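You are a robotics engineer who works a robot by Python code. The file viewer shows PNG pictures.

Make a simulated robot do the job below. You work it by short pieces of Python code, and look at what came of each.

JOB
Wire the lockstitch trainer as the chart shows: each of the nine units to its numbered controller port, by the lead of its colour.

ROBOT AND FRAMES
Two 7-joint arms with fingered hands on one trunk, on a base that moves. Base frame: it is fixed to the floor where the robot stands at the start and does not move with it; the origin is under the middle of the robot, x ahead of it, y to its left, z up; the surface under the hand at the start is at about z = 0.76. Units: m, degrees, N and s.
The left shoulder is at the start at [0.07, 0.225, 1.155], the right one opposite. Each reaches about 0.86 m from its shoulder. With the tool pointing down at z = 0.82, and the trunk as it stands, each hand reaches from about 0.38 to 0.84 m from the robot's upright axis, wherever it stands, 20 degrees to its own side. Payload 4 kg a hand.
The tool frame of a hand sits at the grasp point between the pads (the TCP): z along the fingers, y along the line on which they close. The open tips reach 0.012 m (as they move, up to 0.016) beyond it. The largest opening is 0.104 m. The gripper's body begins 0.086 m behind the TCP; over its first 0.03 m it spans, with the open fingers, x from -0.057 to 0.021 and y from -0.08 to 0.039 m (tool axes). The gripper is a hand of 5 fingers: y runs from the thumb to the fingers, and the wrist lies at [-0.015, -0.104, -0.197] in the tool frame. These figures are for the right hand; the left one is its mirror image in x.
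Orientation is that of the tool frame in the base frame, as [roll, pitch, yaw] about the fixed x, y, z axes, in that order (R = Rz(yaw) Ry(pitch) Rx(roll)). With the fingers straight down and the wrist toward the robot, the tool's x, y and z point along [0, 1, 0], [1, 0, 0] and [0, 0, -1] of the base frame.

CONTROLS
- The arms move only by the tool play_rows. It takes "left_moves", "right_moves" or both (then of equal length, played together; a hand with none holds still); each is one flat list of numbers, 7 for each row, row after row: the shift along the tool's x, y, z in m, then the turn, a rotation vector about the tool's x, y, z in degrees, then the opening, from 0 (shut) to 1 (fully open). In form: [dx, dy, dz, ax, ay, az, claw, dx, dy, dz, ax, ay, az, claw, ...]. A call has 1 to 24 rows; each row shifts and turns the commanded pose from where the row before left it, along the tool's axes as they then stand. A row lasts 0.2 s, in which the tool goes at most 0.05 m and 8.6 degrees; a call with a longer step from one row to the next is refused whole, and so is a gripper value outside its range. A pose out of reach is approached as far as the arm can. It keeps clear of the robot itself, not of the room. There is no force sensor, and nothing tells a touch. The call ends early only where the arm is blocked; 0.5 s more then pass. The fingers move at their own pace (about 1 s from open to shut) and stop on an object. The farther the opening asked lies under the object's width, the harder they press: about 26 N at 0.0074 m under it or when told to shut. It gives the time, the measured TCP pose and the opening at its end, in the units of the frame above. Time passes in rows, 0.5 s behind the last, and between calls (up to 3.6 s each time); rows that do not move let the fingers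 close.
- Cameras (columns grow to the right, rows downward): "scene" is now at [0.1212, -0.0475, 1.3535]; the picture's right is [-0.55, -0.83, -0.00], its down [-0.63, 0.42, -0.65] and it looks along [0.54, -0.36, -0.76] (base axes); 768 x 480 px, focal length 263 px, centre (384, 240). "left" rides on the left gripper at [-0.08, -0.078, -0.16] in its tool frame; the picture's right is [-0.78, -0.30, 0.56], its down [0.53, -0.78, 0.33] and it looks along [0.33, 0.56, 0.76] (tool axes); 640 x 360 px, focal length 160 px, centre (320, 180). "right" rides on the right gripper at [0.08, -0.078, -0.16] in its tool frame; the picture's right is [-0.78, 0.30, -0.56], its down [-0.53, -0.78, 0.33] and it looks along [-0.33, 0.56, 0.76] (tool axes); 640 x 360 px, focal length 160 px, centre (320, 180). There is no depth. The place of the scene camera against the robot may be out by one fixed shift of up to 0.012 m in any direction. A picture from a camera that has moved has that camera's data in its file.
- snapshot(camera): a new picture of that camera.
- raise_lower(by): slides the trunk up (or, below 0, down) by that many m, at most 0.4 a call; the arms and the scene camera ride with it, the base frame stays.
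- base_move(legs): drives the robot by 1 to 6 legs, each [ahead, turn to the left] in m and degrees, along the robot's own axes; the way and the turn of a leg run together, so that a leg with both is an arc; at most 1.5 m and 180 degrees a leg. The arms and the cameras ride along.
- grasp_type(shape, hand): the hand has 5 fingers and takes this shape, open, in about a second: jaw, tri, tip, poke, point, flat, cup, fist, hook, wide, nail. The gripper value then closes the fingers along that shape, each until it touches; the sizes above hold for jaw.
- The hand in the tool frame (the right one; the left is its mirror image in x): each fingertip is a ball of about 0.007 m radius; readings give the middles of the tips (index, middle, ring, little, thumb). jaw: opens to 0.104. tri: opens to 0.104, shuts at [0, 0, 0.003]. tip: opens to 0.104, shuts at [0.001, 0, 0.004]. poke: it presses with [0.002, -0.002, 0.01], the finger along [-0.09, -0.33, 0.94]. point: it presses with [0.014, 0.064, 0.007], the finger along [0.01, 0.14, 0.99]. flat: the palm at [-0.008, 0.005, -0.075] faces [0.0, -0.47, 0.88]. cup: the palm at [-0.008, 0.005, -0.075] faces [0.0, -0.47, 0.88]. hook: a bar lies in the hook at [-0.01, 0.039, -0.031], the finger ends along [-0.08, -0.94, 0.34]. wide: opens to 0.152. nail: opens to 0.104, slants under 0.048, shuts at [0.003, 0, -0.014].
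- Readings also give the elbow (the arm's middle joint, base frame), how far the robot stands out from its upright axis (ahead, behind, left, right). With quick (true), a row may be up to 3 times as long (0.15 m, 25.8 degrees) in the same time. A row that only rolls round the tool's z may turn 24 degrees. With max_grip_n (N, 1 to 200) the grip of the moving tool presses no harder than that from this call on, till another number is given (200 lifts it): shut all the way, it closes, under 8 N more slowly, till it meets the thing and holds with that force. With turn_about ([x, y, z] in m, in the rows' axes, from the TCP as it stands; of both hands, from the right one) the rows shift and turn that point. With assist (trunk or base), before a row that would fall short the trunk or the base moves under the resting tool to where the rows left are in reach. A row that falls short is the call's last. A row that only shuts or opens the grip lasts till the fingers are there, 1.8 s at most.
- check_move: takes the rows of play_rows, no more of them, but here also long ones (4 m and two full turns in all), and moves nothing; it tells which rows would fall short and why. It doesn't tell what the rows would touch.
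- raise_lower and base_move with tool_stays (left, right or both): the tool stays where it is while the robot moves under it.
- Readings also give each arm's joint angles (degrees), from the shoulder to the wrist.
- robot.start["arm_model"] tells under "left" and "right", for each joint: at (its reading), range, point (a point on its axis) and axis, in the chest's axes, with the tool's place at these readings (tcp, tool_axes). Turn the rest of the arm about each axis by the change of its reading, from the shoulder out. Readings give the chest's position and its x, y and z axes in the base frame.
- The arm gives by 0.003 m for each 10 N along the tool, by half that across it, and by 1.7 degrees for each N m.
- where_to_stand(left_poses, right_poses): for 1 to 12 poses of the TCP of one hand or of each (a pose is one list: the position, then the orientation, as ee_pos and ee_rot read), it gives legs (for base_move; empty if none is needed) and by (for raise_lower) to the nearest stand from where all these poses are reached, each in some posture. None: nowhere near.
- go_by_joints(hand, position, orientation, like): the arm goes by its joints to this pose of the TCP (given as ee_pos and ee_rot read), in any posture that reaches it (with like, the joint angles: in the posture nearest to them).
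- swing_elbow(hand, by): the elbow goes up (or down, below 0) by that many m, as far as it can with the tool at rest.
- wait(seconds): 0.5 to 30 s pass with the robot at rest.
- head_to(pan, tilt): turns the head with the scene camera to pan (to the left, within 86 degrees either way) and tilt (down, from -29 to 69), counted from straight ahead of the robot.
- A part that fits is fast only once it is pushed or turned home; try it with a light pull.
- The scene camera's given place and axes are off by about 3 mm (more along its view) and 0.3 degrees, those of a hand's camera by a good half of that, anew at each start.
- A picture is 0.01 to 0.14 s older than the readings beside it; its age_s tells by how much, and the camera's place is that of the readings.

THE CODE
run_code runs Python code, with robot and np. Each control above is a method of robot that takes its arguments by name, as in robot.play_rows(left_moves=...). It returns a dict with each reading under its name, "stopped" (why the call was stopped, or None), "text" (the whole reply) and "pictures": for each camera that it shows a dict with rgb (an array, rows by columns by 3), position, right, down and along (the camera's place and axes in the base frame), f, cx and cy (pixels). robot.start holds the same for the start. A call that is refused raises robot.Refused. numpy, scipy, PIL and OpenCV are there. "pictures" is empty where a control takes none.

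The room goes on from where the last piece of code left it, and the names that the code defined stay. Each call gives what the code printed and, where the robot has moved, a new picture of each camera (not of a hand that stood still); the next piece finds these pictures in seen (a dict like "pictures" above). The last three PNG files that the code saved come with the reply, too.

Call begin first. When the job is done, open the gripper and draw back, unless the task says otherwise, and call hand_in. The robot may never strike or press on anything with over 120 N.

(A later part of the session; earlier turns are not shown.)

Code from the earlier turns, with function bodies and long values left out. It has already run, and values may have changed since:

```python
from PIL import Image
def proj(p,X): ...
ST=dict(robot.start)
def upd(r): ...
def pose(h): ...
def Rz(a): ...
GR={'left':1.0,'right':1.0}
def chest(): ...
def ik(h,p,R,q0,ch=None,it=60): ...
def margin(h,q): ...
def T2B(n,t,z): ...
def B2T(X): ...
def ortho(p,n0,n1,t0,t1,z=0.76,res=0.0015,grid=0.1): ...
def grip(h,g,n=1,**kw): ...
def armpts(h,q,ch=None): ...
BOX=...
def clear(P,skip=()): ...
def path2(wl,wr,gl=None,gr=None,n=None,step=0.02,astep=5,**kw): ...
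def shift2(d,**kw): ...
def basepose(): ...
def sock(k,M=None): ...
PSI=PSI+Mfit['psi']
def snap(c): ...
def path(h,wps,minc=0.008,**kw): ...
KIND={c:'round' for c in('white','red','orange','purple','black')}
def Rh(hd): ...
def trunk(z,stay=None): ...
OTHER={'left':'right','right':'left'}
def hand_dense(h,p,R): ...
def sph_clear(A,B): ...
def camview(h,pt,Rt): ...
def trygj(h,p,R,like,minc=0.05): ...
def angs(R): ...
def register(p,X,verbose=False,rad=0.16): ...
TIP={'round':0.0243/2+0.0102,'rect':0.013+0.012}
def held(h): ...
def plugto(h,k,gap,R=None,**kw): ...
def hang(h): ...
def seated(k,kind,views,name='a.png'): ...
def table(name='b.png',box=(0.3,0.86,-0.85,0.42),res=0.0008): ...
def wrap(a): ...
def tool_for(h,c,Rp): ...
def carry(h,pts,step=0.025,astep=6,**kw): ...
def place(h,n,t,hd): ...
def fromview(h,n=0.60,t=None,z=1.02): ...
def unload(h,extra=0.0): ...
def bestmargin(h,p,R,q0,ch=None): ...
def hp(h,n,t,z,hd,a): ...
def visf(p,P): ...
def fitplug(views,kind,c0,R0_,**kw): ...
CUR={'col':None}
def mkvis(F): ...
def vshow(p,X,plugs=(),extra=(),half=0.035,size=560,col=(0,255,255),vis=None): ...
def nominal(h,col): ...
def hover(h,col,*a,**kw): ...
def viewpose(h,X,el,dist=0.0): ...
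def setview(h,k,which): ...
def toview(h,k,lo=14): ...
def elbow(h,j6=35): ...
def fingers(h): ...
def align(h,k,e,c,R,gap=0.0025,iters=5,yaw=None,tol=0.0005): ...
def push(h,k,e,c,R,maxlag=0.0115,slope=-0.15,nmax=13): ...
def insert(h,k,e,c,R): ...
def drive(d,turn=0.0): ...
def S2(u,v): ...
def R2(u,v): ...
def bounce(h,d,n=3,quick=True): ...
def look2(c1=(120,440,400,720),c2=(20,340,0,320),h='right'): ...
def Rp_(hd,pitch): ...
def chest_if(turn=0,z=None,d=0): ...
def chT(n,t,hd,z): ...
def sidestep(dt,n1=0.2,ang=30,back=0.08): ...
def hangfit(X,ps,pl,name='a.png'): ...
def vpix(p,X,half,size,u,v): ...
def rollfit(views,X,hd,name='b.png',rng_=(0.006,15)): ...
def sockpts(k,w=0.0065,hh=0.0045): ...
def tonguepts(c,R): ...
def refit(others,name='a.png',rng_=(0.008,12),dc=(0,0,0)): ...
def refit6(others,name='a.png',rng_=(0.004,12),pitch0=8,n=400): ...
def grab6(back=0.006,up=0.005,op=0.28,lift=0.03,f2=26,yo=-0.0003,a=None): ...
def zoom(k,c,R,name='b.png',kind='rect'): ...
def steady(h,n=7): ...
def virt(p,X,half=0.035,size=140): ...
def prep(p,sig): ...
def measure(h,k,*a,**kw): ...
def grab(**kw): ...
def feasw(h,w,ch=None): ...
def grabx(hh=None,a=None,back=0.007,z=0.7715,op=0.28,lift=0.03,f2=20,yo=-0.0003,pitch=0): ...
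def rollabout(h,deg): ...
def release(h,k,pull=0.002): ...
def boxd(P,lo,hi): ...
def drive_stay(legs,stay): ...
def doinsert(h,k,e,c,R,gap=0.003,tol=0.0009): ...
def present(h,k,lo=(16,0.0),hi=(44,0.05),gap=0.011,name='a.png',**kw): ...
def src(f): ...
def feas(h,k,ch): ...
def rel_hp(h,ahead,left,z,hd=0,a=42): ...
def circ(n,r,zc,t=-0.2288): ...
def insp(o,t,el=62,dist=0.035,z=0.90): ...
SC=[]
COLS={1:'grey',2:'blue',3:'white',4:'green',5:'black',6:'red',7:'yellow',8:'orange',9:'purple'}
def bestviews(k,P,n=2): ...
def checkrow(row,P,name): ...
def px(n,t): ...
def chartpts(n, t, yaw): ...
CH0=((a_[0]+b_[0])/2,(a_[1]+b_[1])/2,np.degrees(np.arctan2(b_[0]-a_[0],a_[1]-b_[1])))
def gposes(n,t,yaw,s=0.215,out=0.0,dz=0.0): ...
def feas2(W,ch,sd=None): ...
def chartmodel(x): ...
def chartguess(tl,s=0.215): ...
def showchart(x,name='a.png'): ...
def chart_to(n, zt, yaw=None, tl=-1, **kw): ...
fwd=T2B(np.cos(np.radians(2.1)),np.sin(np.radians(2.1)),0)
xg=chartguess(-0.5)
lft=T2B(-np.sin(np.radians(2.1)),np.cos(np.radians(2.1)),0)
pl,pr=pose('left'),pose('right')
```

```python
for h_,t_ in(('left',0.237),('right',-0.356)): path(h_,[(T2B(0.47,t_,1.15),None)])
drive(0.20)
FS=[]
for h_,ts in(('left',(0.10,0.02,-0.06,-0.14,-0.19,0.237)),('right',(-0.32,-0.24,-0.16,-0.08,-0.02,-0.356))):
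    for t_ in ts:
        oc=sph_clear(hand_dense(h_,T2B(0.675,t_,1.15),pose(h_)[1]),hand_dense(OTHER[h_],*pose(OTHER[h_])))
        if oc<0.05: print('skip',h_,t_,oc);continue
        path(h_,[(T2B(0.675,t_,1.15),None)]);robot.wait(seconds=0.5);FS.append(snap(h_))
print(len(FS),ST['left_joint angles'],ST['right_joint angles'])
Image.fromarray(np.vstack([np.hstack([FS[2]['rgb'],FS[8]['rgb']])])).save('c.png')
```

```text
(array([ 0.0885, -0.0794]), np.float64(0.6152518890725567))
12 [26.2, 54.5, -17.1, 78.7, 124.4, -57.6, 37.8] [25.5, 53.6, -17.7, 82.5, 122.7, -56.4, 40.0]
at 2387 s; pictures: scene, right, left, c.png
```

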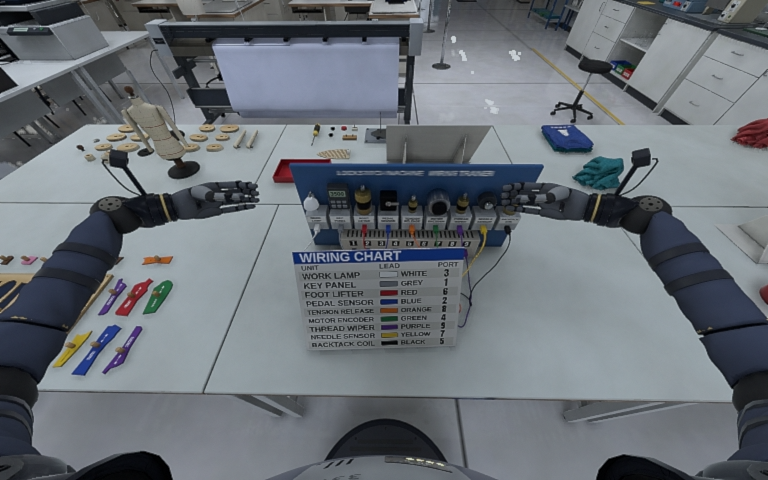

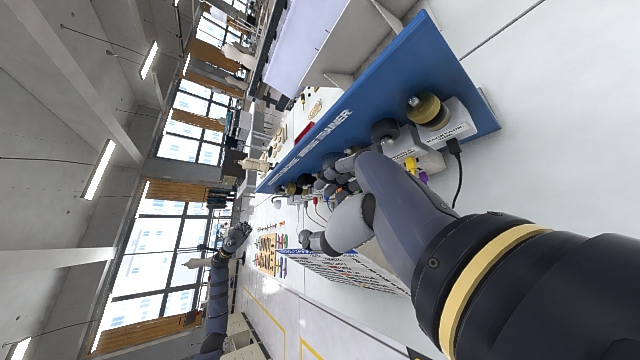

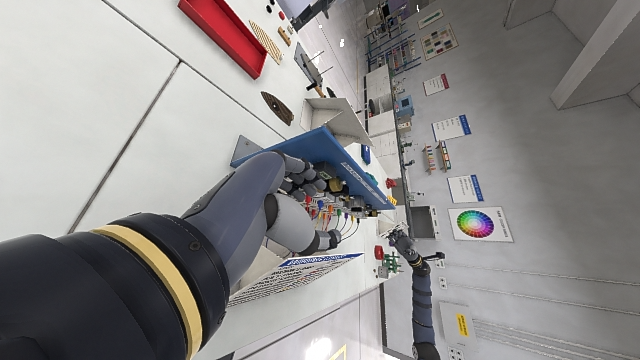

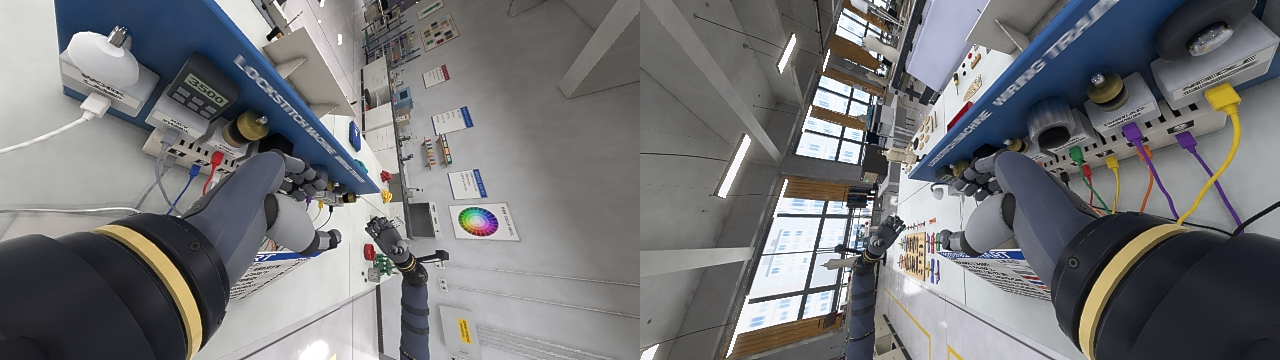

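```python
def bestviews(k,P,n=2):
    out=[]
    for p in P:
        X=sock(k)-T2B(0.013,0,0);z=(X-p['position'])@p['along']
        if z<0.03: continue
        uv=proj(p,np.array([X,X+T2B(0.025,0,0),X-T2B(0.025,0,0)]))
        if (uv[:,0]<8).any() or (uv[:,0]>632).any() or (uv[:,1]<8).any() or (uv[:,1]>195).any(): continue
        if abs(uv[0,0]-320)<115: continue
        out.append((np.linalg.norm(uv[1]-uv[2]),p))
    out.sort(key=lambda a:-a[0]);return [p for _,p in out[:n]]
checkrow('p',FS,'a.png');checkrow('u',FS,'b.png')
p=snap('scene');P0=chartmodel(np.array([CH0[0],CH0[1],0.762,CH0[2],0]))
Image.fromarray(np.hstack([vshow(p,X,half=0.05,size=320,extra=[X]) for X in P0[:4]])).save('c.png')
```

```text
('p', 1) grey gap -0.7
('p', 2) blue gap -0.2
('p', 3) white gap 0.3
('p', 4) green gap 0.0
('p', 5) black gap 0.1
('p', 6) red gap 0.7
('p', 7) yellow gap -0.6
('p', 8) orange gap -0.2
('p', 9) purple gap -0.0
register: few features
('u', 1) white gap -1.0
('u', 2) grey gap -1.1
('u', 3) red gap -0.6
('u', 4) blue gap -0.5
('u', 5) orange gap -0.4
('u', 6) green gap -0.6
('u', 7) purple gap -0.1
('u', 8) yellow gap -0.6
register: few features
('u', 9) black gap -0.8
at 2387 s; pictures: a.png, b.png, c.png
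```

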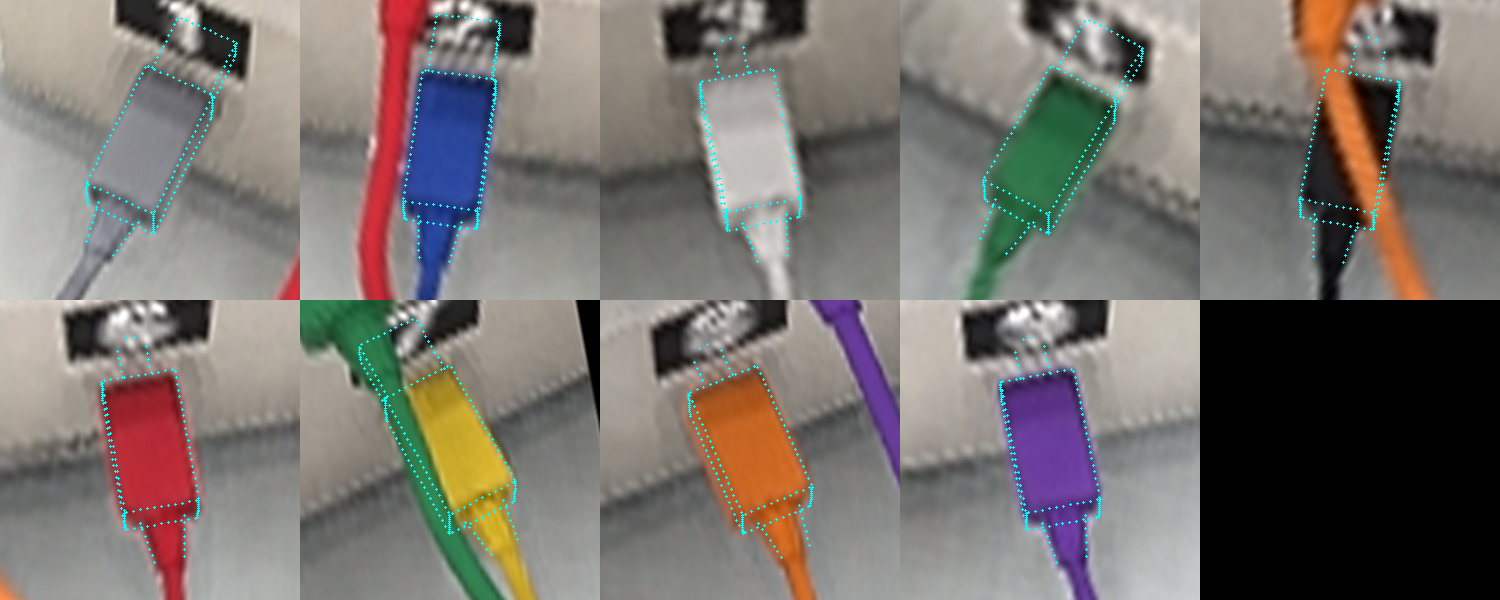

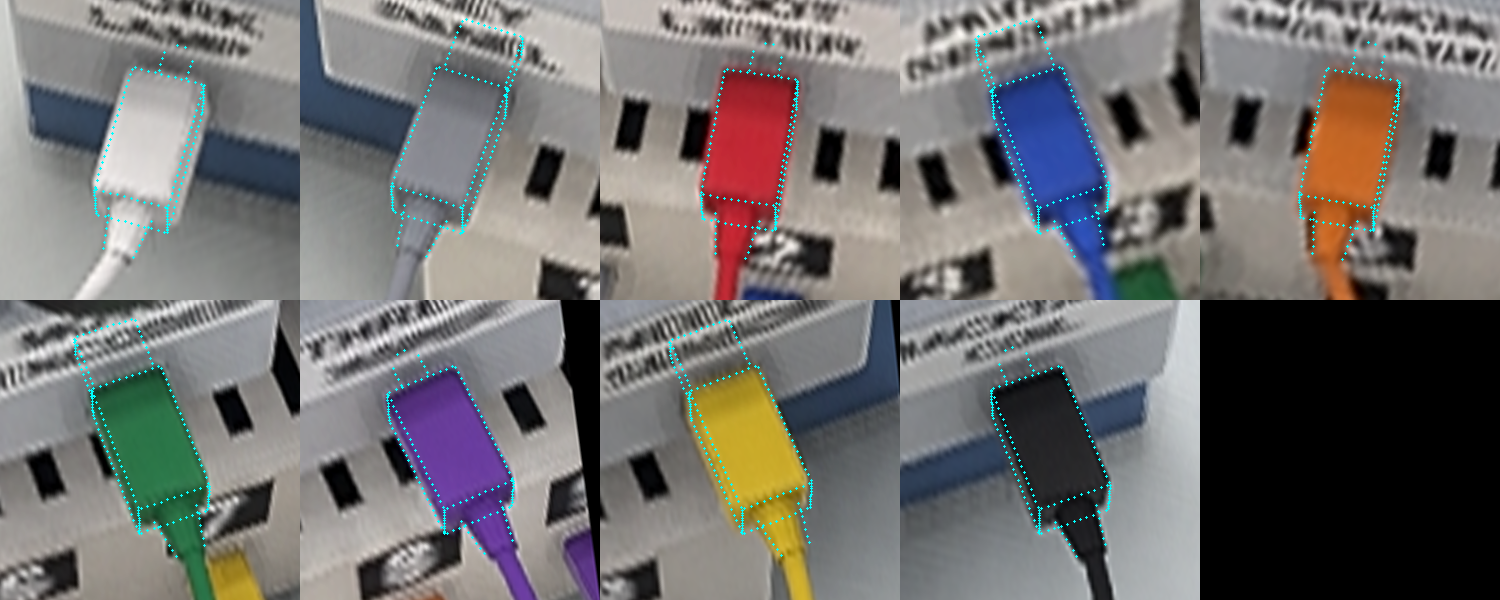

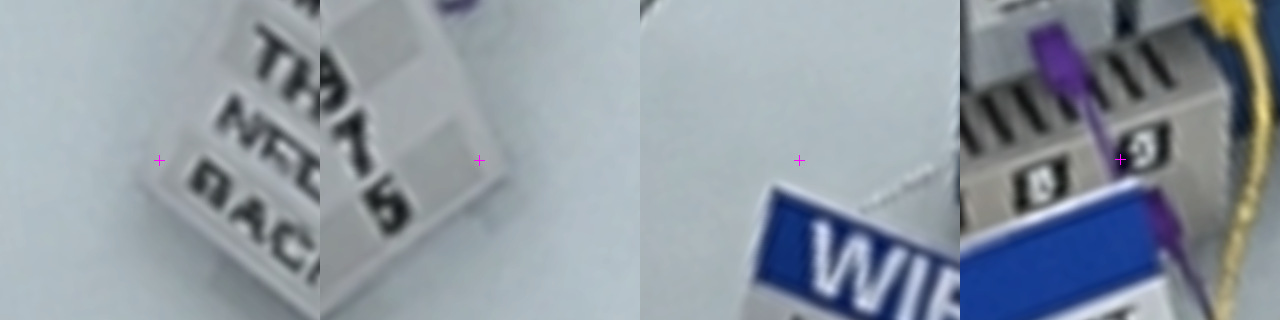

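```python
def allviews(k,P):
    out=[]
    for p in P:
        X=sock(k)-T2B(0.013,0,0);z=(X-p['position'])@p['along']
        if z<0.03: continue
        uv=proj(p,np.array([X,X+T2B(0.025,0,0),X-T2B(0.025,0,0)]))
        if (uv[:,0]<8).any() or (uv[:,0]>632).any() or (uv[:,1]<8).any() or (uv[:,1]>195).any() or abs(uv[0,0]-320)<115: continue
        out.append((np.linalg.norm(uv[1]-uv[2]),p))
    out.sort(key=lambda a:-a[0]);return [p for _,p in out]
ims=[]
for i in (5,6,8,9):
    k_=('p',i);CUR['col']=COLS[i];V=[register(p,sock(k_)) for p in allviews(k_,SC)[:3]+allviews(k_,FS)[:2]]
    c0=sock(k_)-T2B(0.013,0,0)
    c,R=fitplug([virt(p,c0,0.035,90) for p in V],'round',c0,Rh(0),free=range(6),rng_=(0.002,5),n=200,prior=5)
    fr=B2T(c+R[:,0]*0.013-sock(k_))*1000
    print(k_,len(V),'front centre mm',np.round(fr,1),angs(R))
    if i in (5,6): ims.append(np.hstack([vshow(p,sock(k_)-T2B(0.008,0,0),half=0.02,size=300,extra=[sock(k_)+T2B(0,a*0.0071,0.0064) for a in(-1,1)]) for p in (V+V)[:5]]))
Image.fromarray(np.vstack(ims)).save('a.png')
```

```text
('p', 5) 4 front centre mm [ 0.1 -0.1 -0.3] [ 0.6 -1.1 -1.4]
('p', 6) 4 front centre mm [-0.4  0.4  0.5] [ 0.8 -2.2 -1.6]
('p', 8) 5 front centre mm [ 0.2  0.2 -0.4] [-1.3  0.   7.3]
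('p', 9) 5 front centre mm [ 0.2 -0.  -0.6] [ 0.8 -0.1 -1.1]
at 2387 s; pictures: a.png
```

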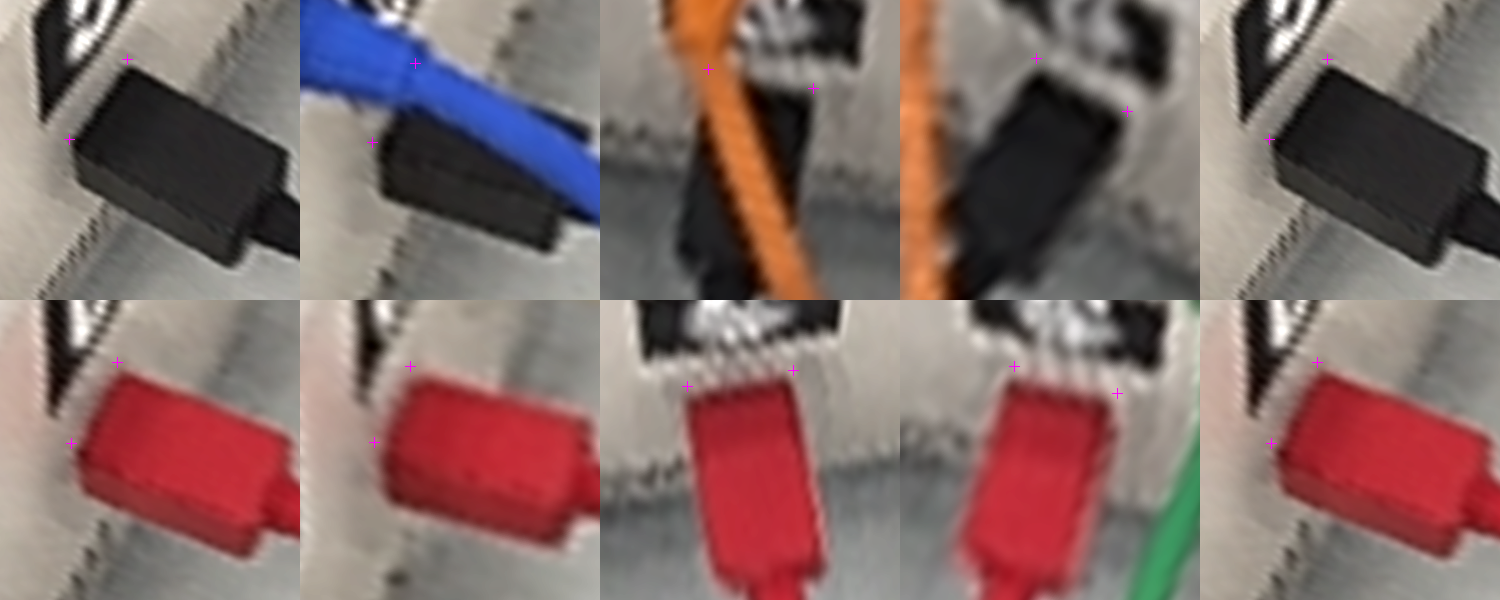

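```python
X6=sock(('p',6))+T2B(-0.013,0,0)
for el,dist in((20,0.14),(24,0.12),(20,0.17)):
    pv,Rv=viewpose('right',X6,el,dist);cam=camview('right',pv,Rv);cam.update(f=160,cx=320,cy=180)
    print(el,dist,np.round(B2T(pv),3),np.round(B2T(cam['position']),3),np.round(proj(cam,X6)))
    for sd_ in ([40,60,-50,100,-10,47,-32.],[40,60,-50,100,150,-47,150.],[50,50,-70,100,-140,-30,100.]):
        q,e_=ik('right',pv,Rv,np.array(sd_),it=150)
        print('   ',np.round(q),round(e_,3),round(margin('right',q).min()),{k_:round(float(v),3) for k_,v in clear(armpts('right',q)[1:]).items() if v<0.07})
    H=hand_dense('right',pv,Rv);Ht=np.array([B2T(x[:3]) for x in H]);print('    hand n',np.round([(Ht[:,0]-H[:,3]).min(),(Ht[:,0]+H[:,3]).max()],3),'t max',round((Ht[:,1]+H[:,3]).max(),3),'z min',round((Ht[:,2]-H[:,3]).min(),3))
print(np.round(Rz(-PSI)@Rv,2))
```

```text
20 0.14 [ 0.687 -0.355  1.043] [ 0.667 -0.508  0.923] [116.  71.]
    [ 48.  34. -56.  21. -15. 108. -42.] 0.0 7 {'chart': 0.059}
    [  48.   33.  -50.   21.  160. -108.  139.] 0.0 4 {'chart': 0.059}
    [  56.   36.  -96.   21. -162. -108.  131.] 0.0 2 {'chart': 0.059}
    hand n [0.575 0.72 ] t max -0.327 z min 0.877
24 0.12 [ 0.693 -0.321  1.045] [ 0.673 -0.481  0.936] [116.  71.]
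    [ 46.  38. -57.  37. -16.  96. -40.] 0.0 19 {'w9': 0.052, 'chart': 0.026}
    [ 45.  37. -52.  37. 160. -96. 141.] 0.0 4 {'w9': 0.052, 'chart': 0.026}
    [  60.   40. -101.   37. -162.  -96.  128.] 0.0 2 {'w9': 0.052, 'chart': 0.026}
    hand n [0.582 0.726] t max -0.293 z min 0.891
20 0.17 [ 0.677 -0.382  1.054] [ 0.657 -0.534  0.933] [116.  71.]
    [ 48.  37. -55.  22. -15. 110. -41.] 0.0 5 {}
    [  47.   36.  -49.   22.  160. -110.  141.] 0.0 4 {}
    [  56.   39.  -96.   22. -162. -110.  132.] 0.0 2 {}
    hand n [0.566 0.711] t max -0.353 z min 0.887
[[ 0.29 -0.73  0.62]
 [ 0.19  0.68  0.71]
 [-0.94 -0.09  0.33]]
at 2387 s; pictures: none, as the robot has not moved
```

```python
pv,Rv=viewpose('right',X6,21,0.14)
for nb,hb,z in((0.18,-20,1.28),(0.2,-25,1.28),(0.2,-15,1.28)):
    ch=chT(nb,-0.11,hb,z);q,e_=ik('right',pv,Rv,np.array([40,60,-50,100,-10,60,-32.]),ch,it=150)
    print(nb,hb,np.round(q),round(e_,3),round(margin('right',q).min()),{k_:round(float(v),3) for k_,v in clear(armpts('right',q,ch)[1:]).items() if v<0.07})
path('left',[(T2B(0.55,0.22,1.17),None)]);path('right',[(T2B(0.55,-0.36,1.17),None)])
drive(-0.2)
upd(robot.grasp_type(shape='tip',hand='right'));grip('right',0.25,n=2)
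(n_,t_),hd_=basepose()
p_=T2B(n_+0.50,t_-0.12,1.18);R_=Rz(20)@Rv
print(ik('right',p_,R_,np.array([30,60,-45,110,-10,60,-35.]),it=150))
ok=trygj('right',p_,R_,np.array([30,60,-45,110,-10,60,-35.]));print(ST['right_joint angles'])
```

```text
0.18 -20 [ 50.  29. -62.  56. -19.  87. -32.] 0.0 28 {'chart': 0.055}
0.2 -25 [ 51.  25. -64.  55. -21.  88. -31.] 0.0 27 {'chart': 0.055}
0.2 -15 [ 43.  40. -59.  68. -17.  83. -33.] 0.0 32 {'chart': 0.055}
(array([-0.1082, -0.0818]), np.float64(0.8695474919414039))
(array([ 43.3304,  49.359 , -52.72  ,  83.7713, -15.6555,  81.0099, -22.3723]), np.float64(8.006100690271814e-06))
refused [ 43.  49. -53.  84. -16.  81. -22.] it found no way there; nothing moved
[-17.5, 66.7, 13.1, 108.6, 134.6, -47.2, 38.0]
at 2396 s; pictures: scene, right, left
```

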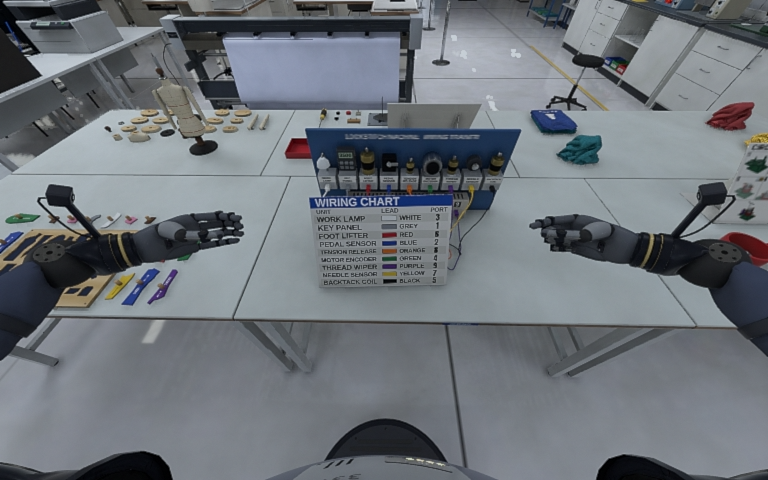

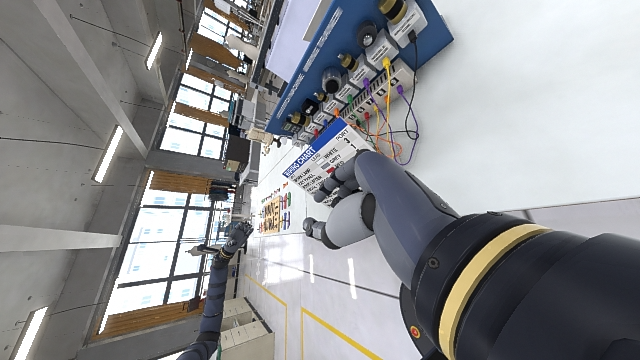

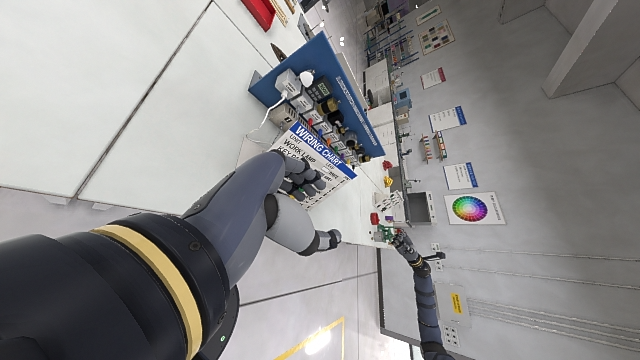

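```python
ok=trygj('right',*rel_hp('right',0.45,-0.19,1.07),np.array([20,60,-40,120,-110,35,110.]))
print(ST['right_joint angles'])
if ok:
    print(feasw('right',[(p_,R_)]))
    ok=trygj('right',p_,R_,np.array([43,49,-53,84,-16,81,-22.]))
print(ST['right_joint angles'])
```

```text
ok [  18.   69.  -34.  134. -119.   41.  130.] [18.8, 69.2, -34.2, 134.0, -119.0, 40.6, 130.3]
[18.8, 69.2, -34.2, 134.0, -119.0, 40.6, 130.3]
[ 28.  34. -20.  84. -38.  90.  -5.] 0.0 11 {}
True
refused [ 43.  49. -53.  84. -16.  81. -22.] it found no way there; nothing moved
[18.8, 69.2, -34.2, 134.0, -119.0, 40.6, 130.3]
at 2402 s; pictures: scene, right
```

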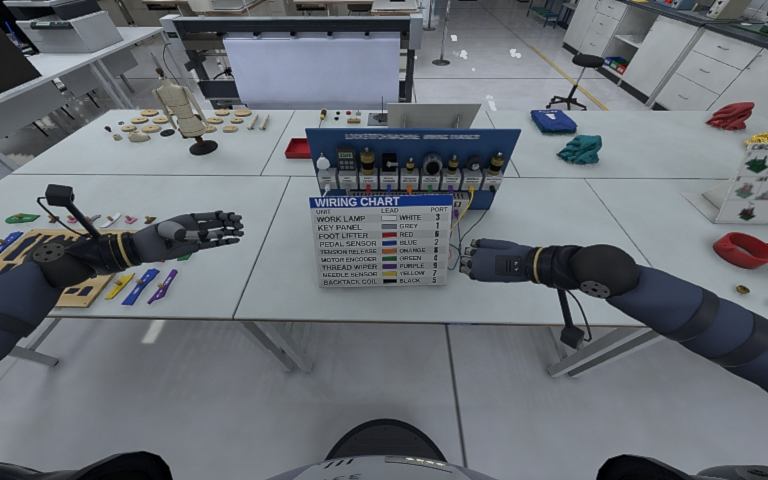

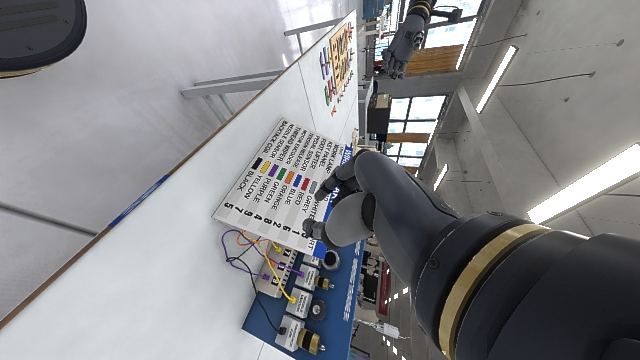

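```python
path('right',[(p_,R_)]);print(ST['right_joint angles'])
path('left',[(T2B(0.30,0.20,1.2),None)])
drive(0,-15)
print(np.round(B2T(pose('left')[0]),3),np.round(B2T(pose('right')[0]),3))
(n_,t_),hd_=basepose();L=(0.19-n_)/np.cos(np.radians(hd_))
c_,C_=chest();ch=(c_+C_@[L,0,0],C_)
for h_ in('left','right'): print(h_,{k_:round(float(v),3) for k_,v in clear(armpts(h_,ST[h_+'_joint angles'],ch)).items() if v<0.12})
```

```text
[29.0, 34.1, -20.6, 83.2, -38.2, 90.5, -4.9]
(array([-0.1098, -0.0809]), np.float64(-14.056472403331384))
[0.357 0.084 1.2  ] [ 0.345 -0.326  1.18 ]
left {'lamp': 0.119, 'chart': 0.108}
right {}
at 2408 s; pictures: scene, right, left
```

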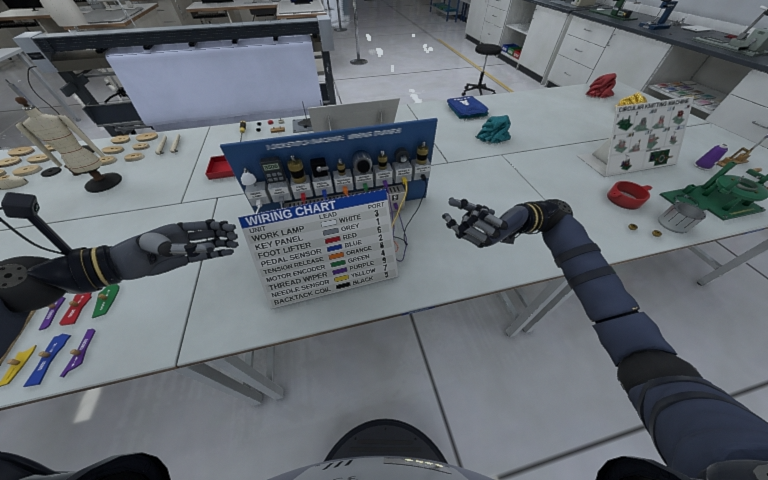

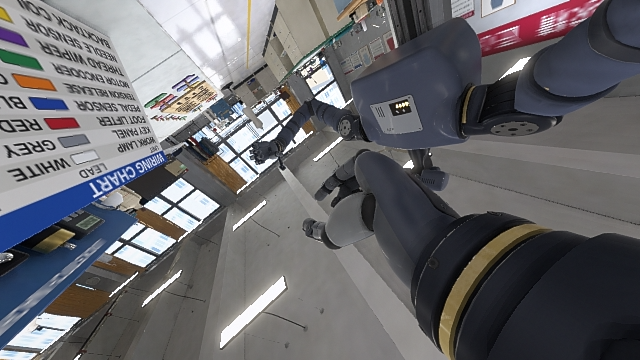

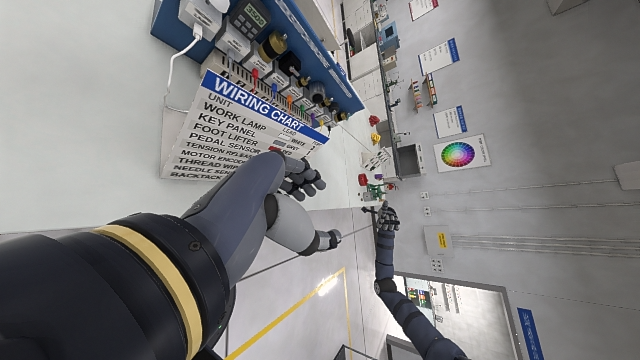

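```python
drive(0.29)
trunk(1.29,'both')
LV=[]
Ws=[viewpose('right',X6,el,d) for el,d in((26,0.15),(21,0.14),(17,0.14))]
w=[(Ws[0][0]+T2B(-0.02,-0.04,0.05),Ws[0][1])]+Ws
if feasw('right',w):
    path('right',w[:1])
    for x in Ws:
        path('right',[x],step=0.015);robot.wait(seconds=0.6)
        for j in range(2): LV.append(register(snap('right'),sock(('p',6)),True))
    print(ST['right_joint angles'])
    def outl(k_): return [sock(k_)+T2B(-a,-0.0071,b*0.0064) for a in(0,0.026) for b in(-1,1)]
    Image.fromarray(np.vstack([np.hstack([vshow(p,sock(('p',i))-T2B(0.013,0,0),half=0.024,size=330,extra=outl(('p',i))) for i in(5,6,7,8)]) for p in LV[::2]])).save('a.png')
```

```text
(array([ 0.1679, -0.1511]), np.float64(-14.203167194008778))
[ 34.  20. -26.  55. -44.  95. -23.] 0.0 20 {'chart': 0.046}
reg n 210 med|r| 0.14 shift mm [ 0.1  0.5 -0.4] rot [-0.2  0.6  0. ]
reg n 211 med|r| 0.14 shift mm [ 0.2  0.5 -0.4] rot [-0.2  0.5 -0. ]
reg n 233 med|r| 0.13 shift mm [-0.3  0.1 -0.3] rot [-0.7  0.6 -0.4]
reg n 231 med|r| 0.13 shift mm [-0.3  0.1 -0.2] rot [-0.7  0.6 -0.4]
reg n 232 med|r| 0.13 shift mm [-0.4  0.2  0.5] rot [-0.9  0.1 -0.3]
reg n 228 med|r| 0.13 shift mm [-0.4  0.2  0.4] rot [-0.9  0.1 -0.3]
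[33.7, 20.6, -26.4, 55.1, -43.9, 94.8, -23.2]
at 2418 s; pictures: scene, right, left, a.png
```

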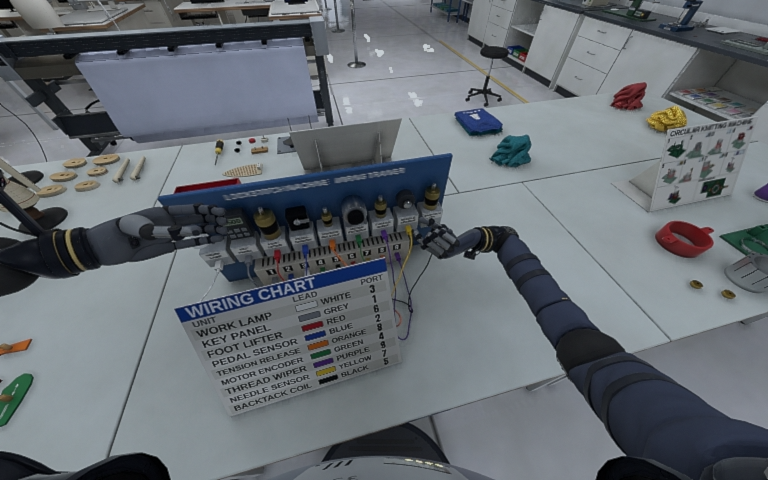

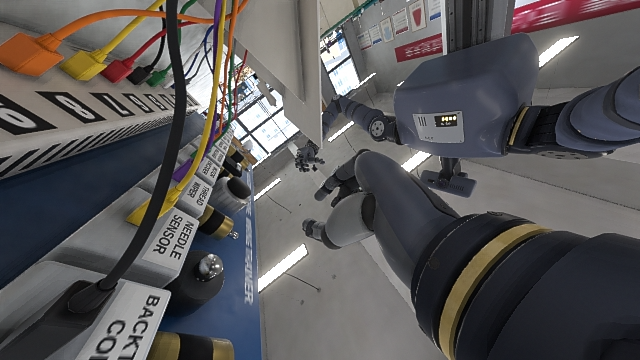

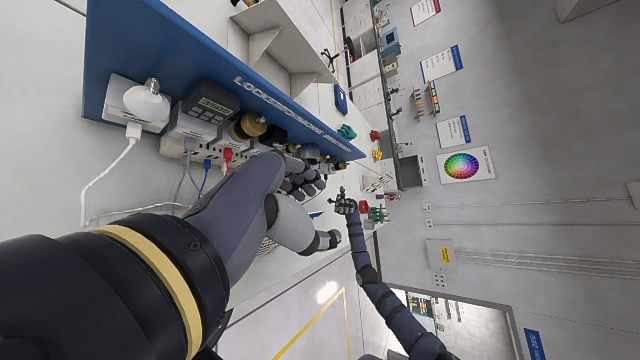

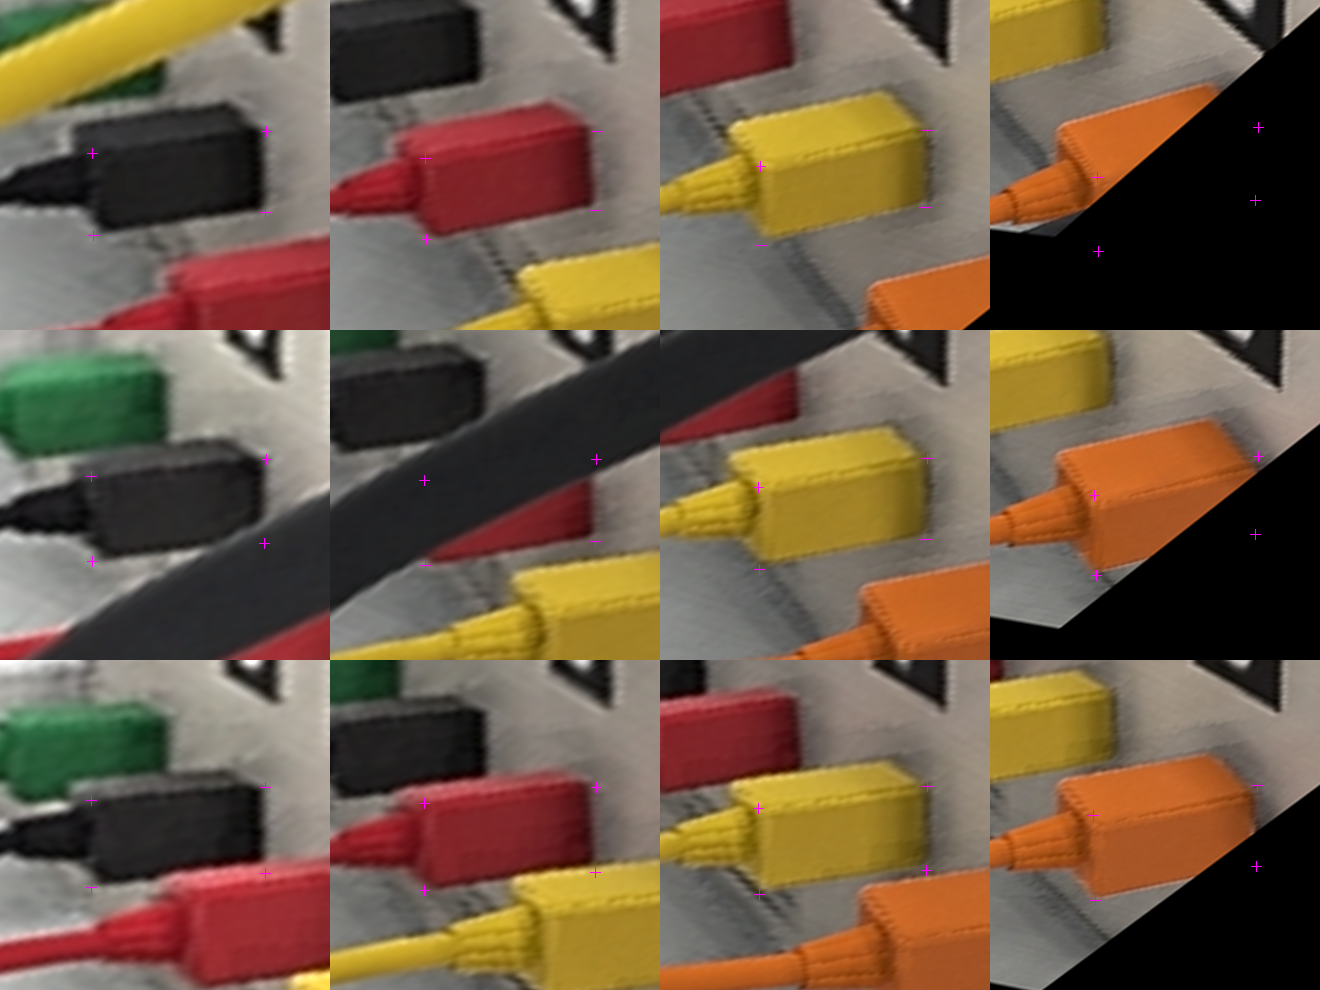

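```python
for i,idx in ((5,(0,4,5)),(6,(0,1,4,5)),(7,(0,2,4))):
    k_=('p',i);CUR['col']=COLS[i];kind=KIND[COLS[i]];V=[LV[j] for j in idx]+[register(p,sock(k_)) for p in allviews(k_,SC)[:1]+allviews(k_,FS)[:1]]
    c0=sock(k_)-T2B(0.013,0,0)
    c,R=fitplug([virt(p,c0,0.035,110) for p in V],kind,c0,Rh(0),free=range(6),rng_=(0.002,5),n=200,prior=5)
    print(k_,len(V),'front centre mm',np.round(B2T(c+R[:,0]*0.013-sock(k_))*1000,2),'tip',np.round(B2T(c+R[:,0]*TIP[kind]-sock(k_))*1000,2),angs(R))
Image.fromarray(np.hstack([vshow(LV[j],sock(('p',6))-T2B(0.012,0,0),half=0.045,size=700) for j in (0,4)])).save('a.png')
```

```text
('p', 5) 5 front centre mm [0.06 0.16 0.32] tip [9.45 0.29 0.54] [ 0.8 -1.3 -3.5]
('p', 6) 6 front centre mm [-0.34  0.03  0.03] tip [9.05 0.09 0.31] [ 0.4 -1.7 -7.7]
('p', 7) 5 front centre mm [0.47 0.13 0.28] tip [12.47  0.13  0.37] [-0.  -0.4 -0.7]
at 2418 s; pictures: a.png
```

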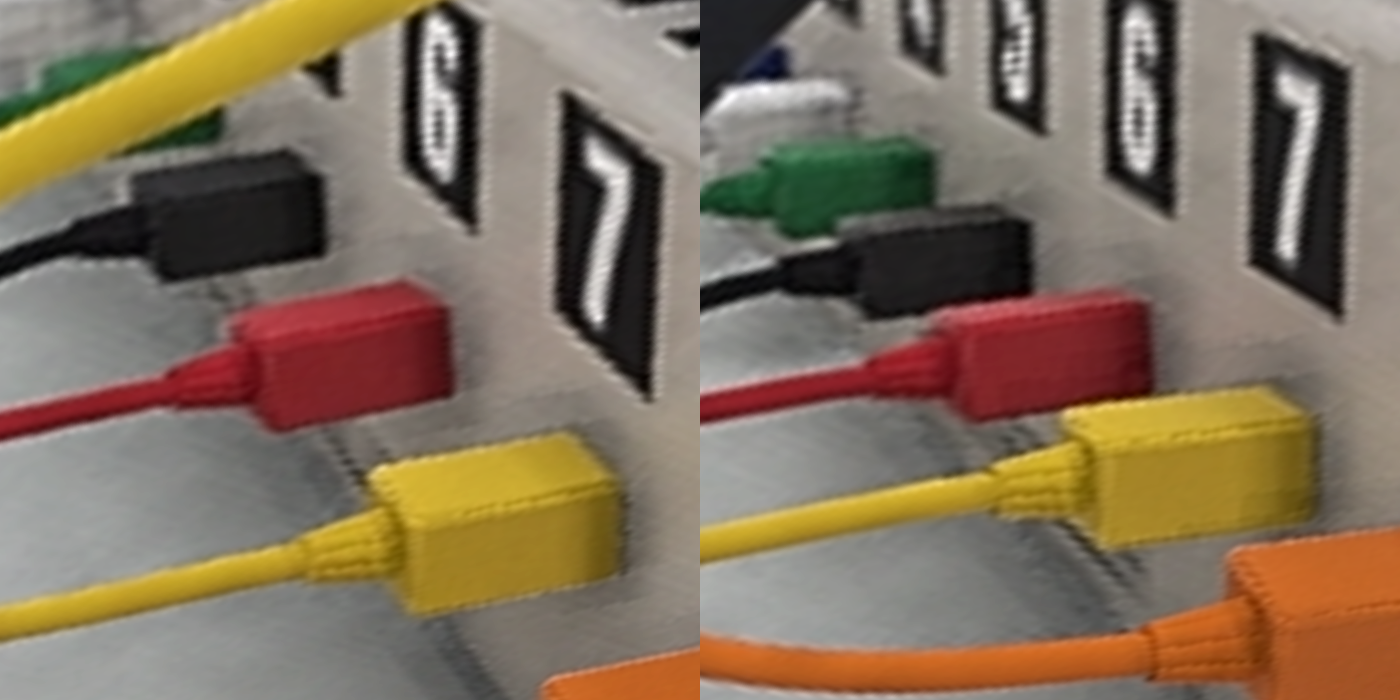

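```python
path('right',[(pose('right')[0]+T2B(-0.03,-0.04,0.07),None),(T2B(0.62,-0.42,1.17),None)],step=0.015)
trunk(1.33)
drive(-0.25)
upd(robot.grasp_type(shape='jaw',hand='right'))
for h_ in('left','right'): grip(h_,1.0,n=2)
upd(robot.head_to(pan=10,tilt=42))
robot.wait(seconds=3)
print(basepose(),np.round(B2T(pose('left')[0]),3),np.round(B2T(pose('right')[0]),3),ST['left_grip_width'],ST['right_grip_width'])
p0=robot.start['pictures']['scene'];p1=snap('scene')
p0={k_:(np.array(v) if k_ in('position','right','down','along') else v) for k_,v in p0.items()}
box=(0.3,1.5,-1.2,1.0)
Image.fromarray(np.vstack([ortho(p,*box,0.766,0.002,0.2) for p in (p0,p1)])).save('a.png')
```

```text
(array([-0.0777, -0.0885]), np.float64(-14.306263761954916))
(array([-0.0799, -0.0887]), np.float64(-14.309732290416243)) [0.388 0.075 1.24 ] [ 0.375 -0.36   1.211] 0.0985 0.0995
at 2436 s; pictures: scene, right, left, a.png
```

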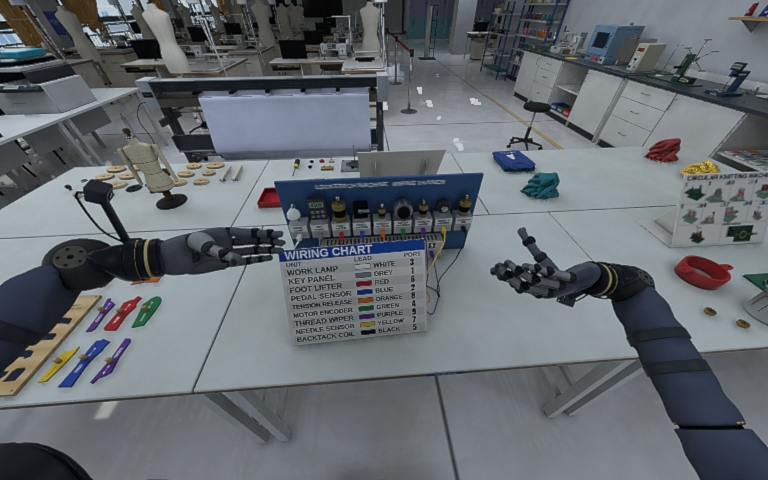

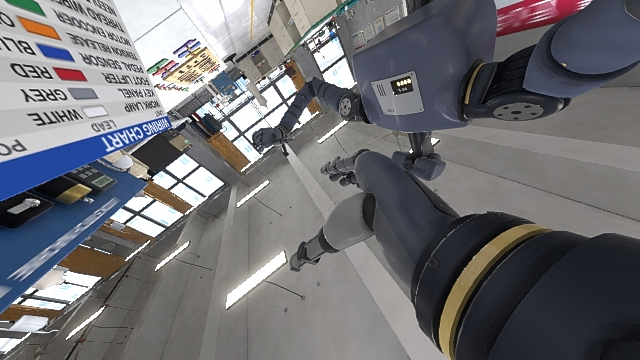

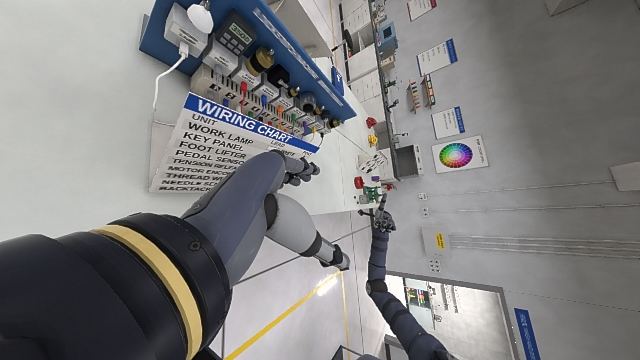

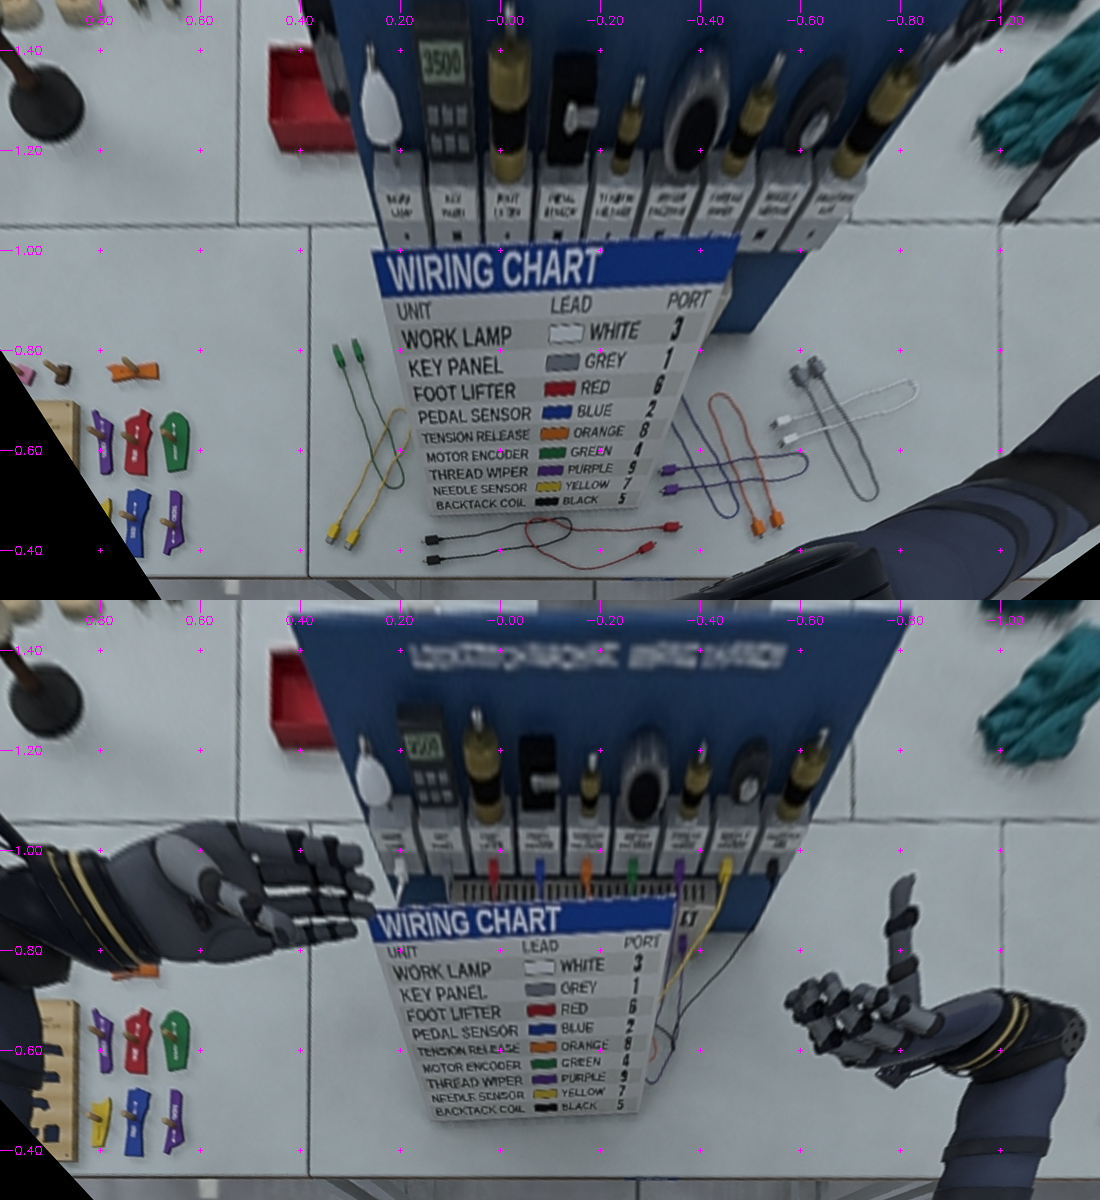

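Request:
hand_in()

```text
Handed in.
```

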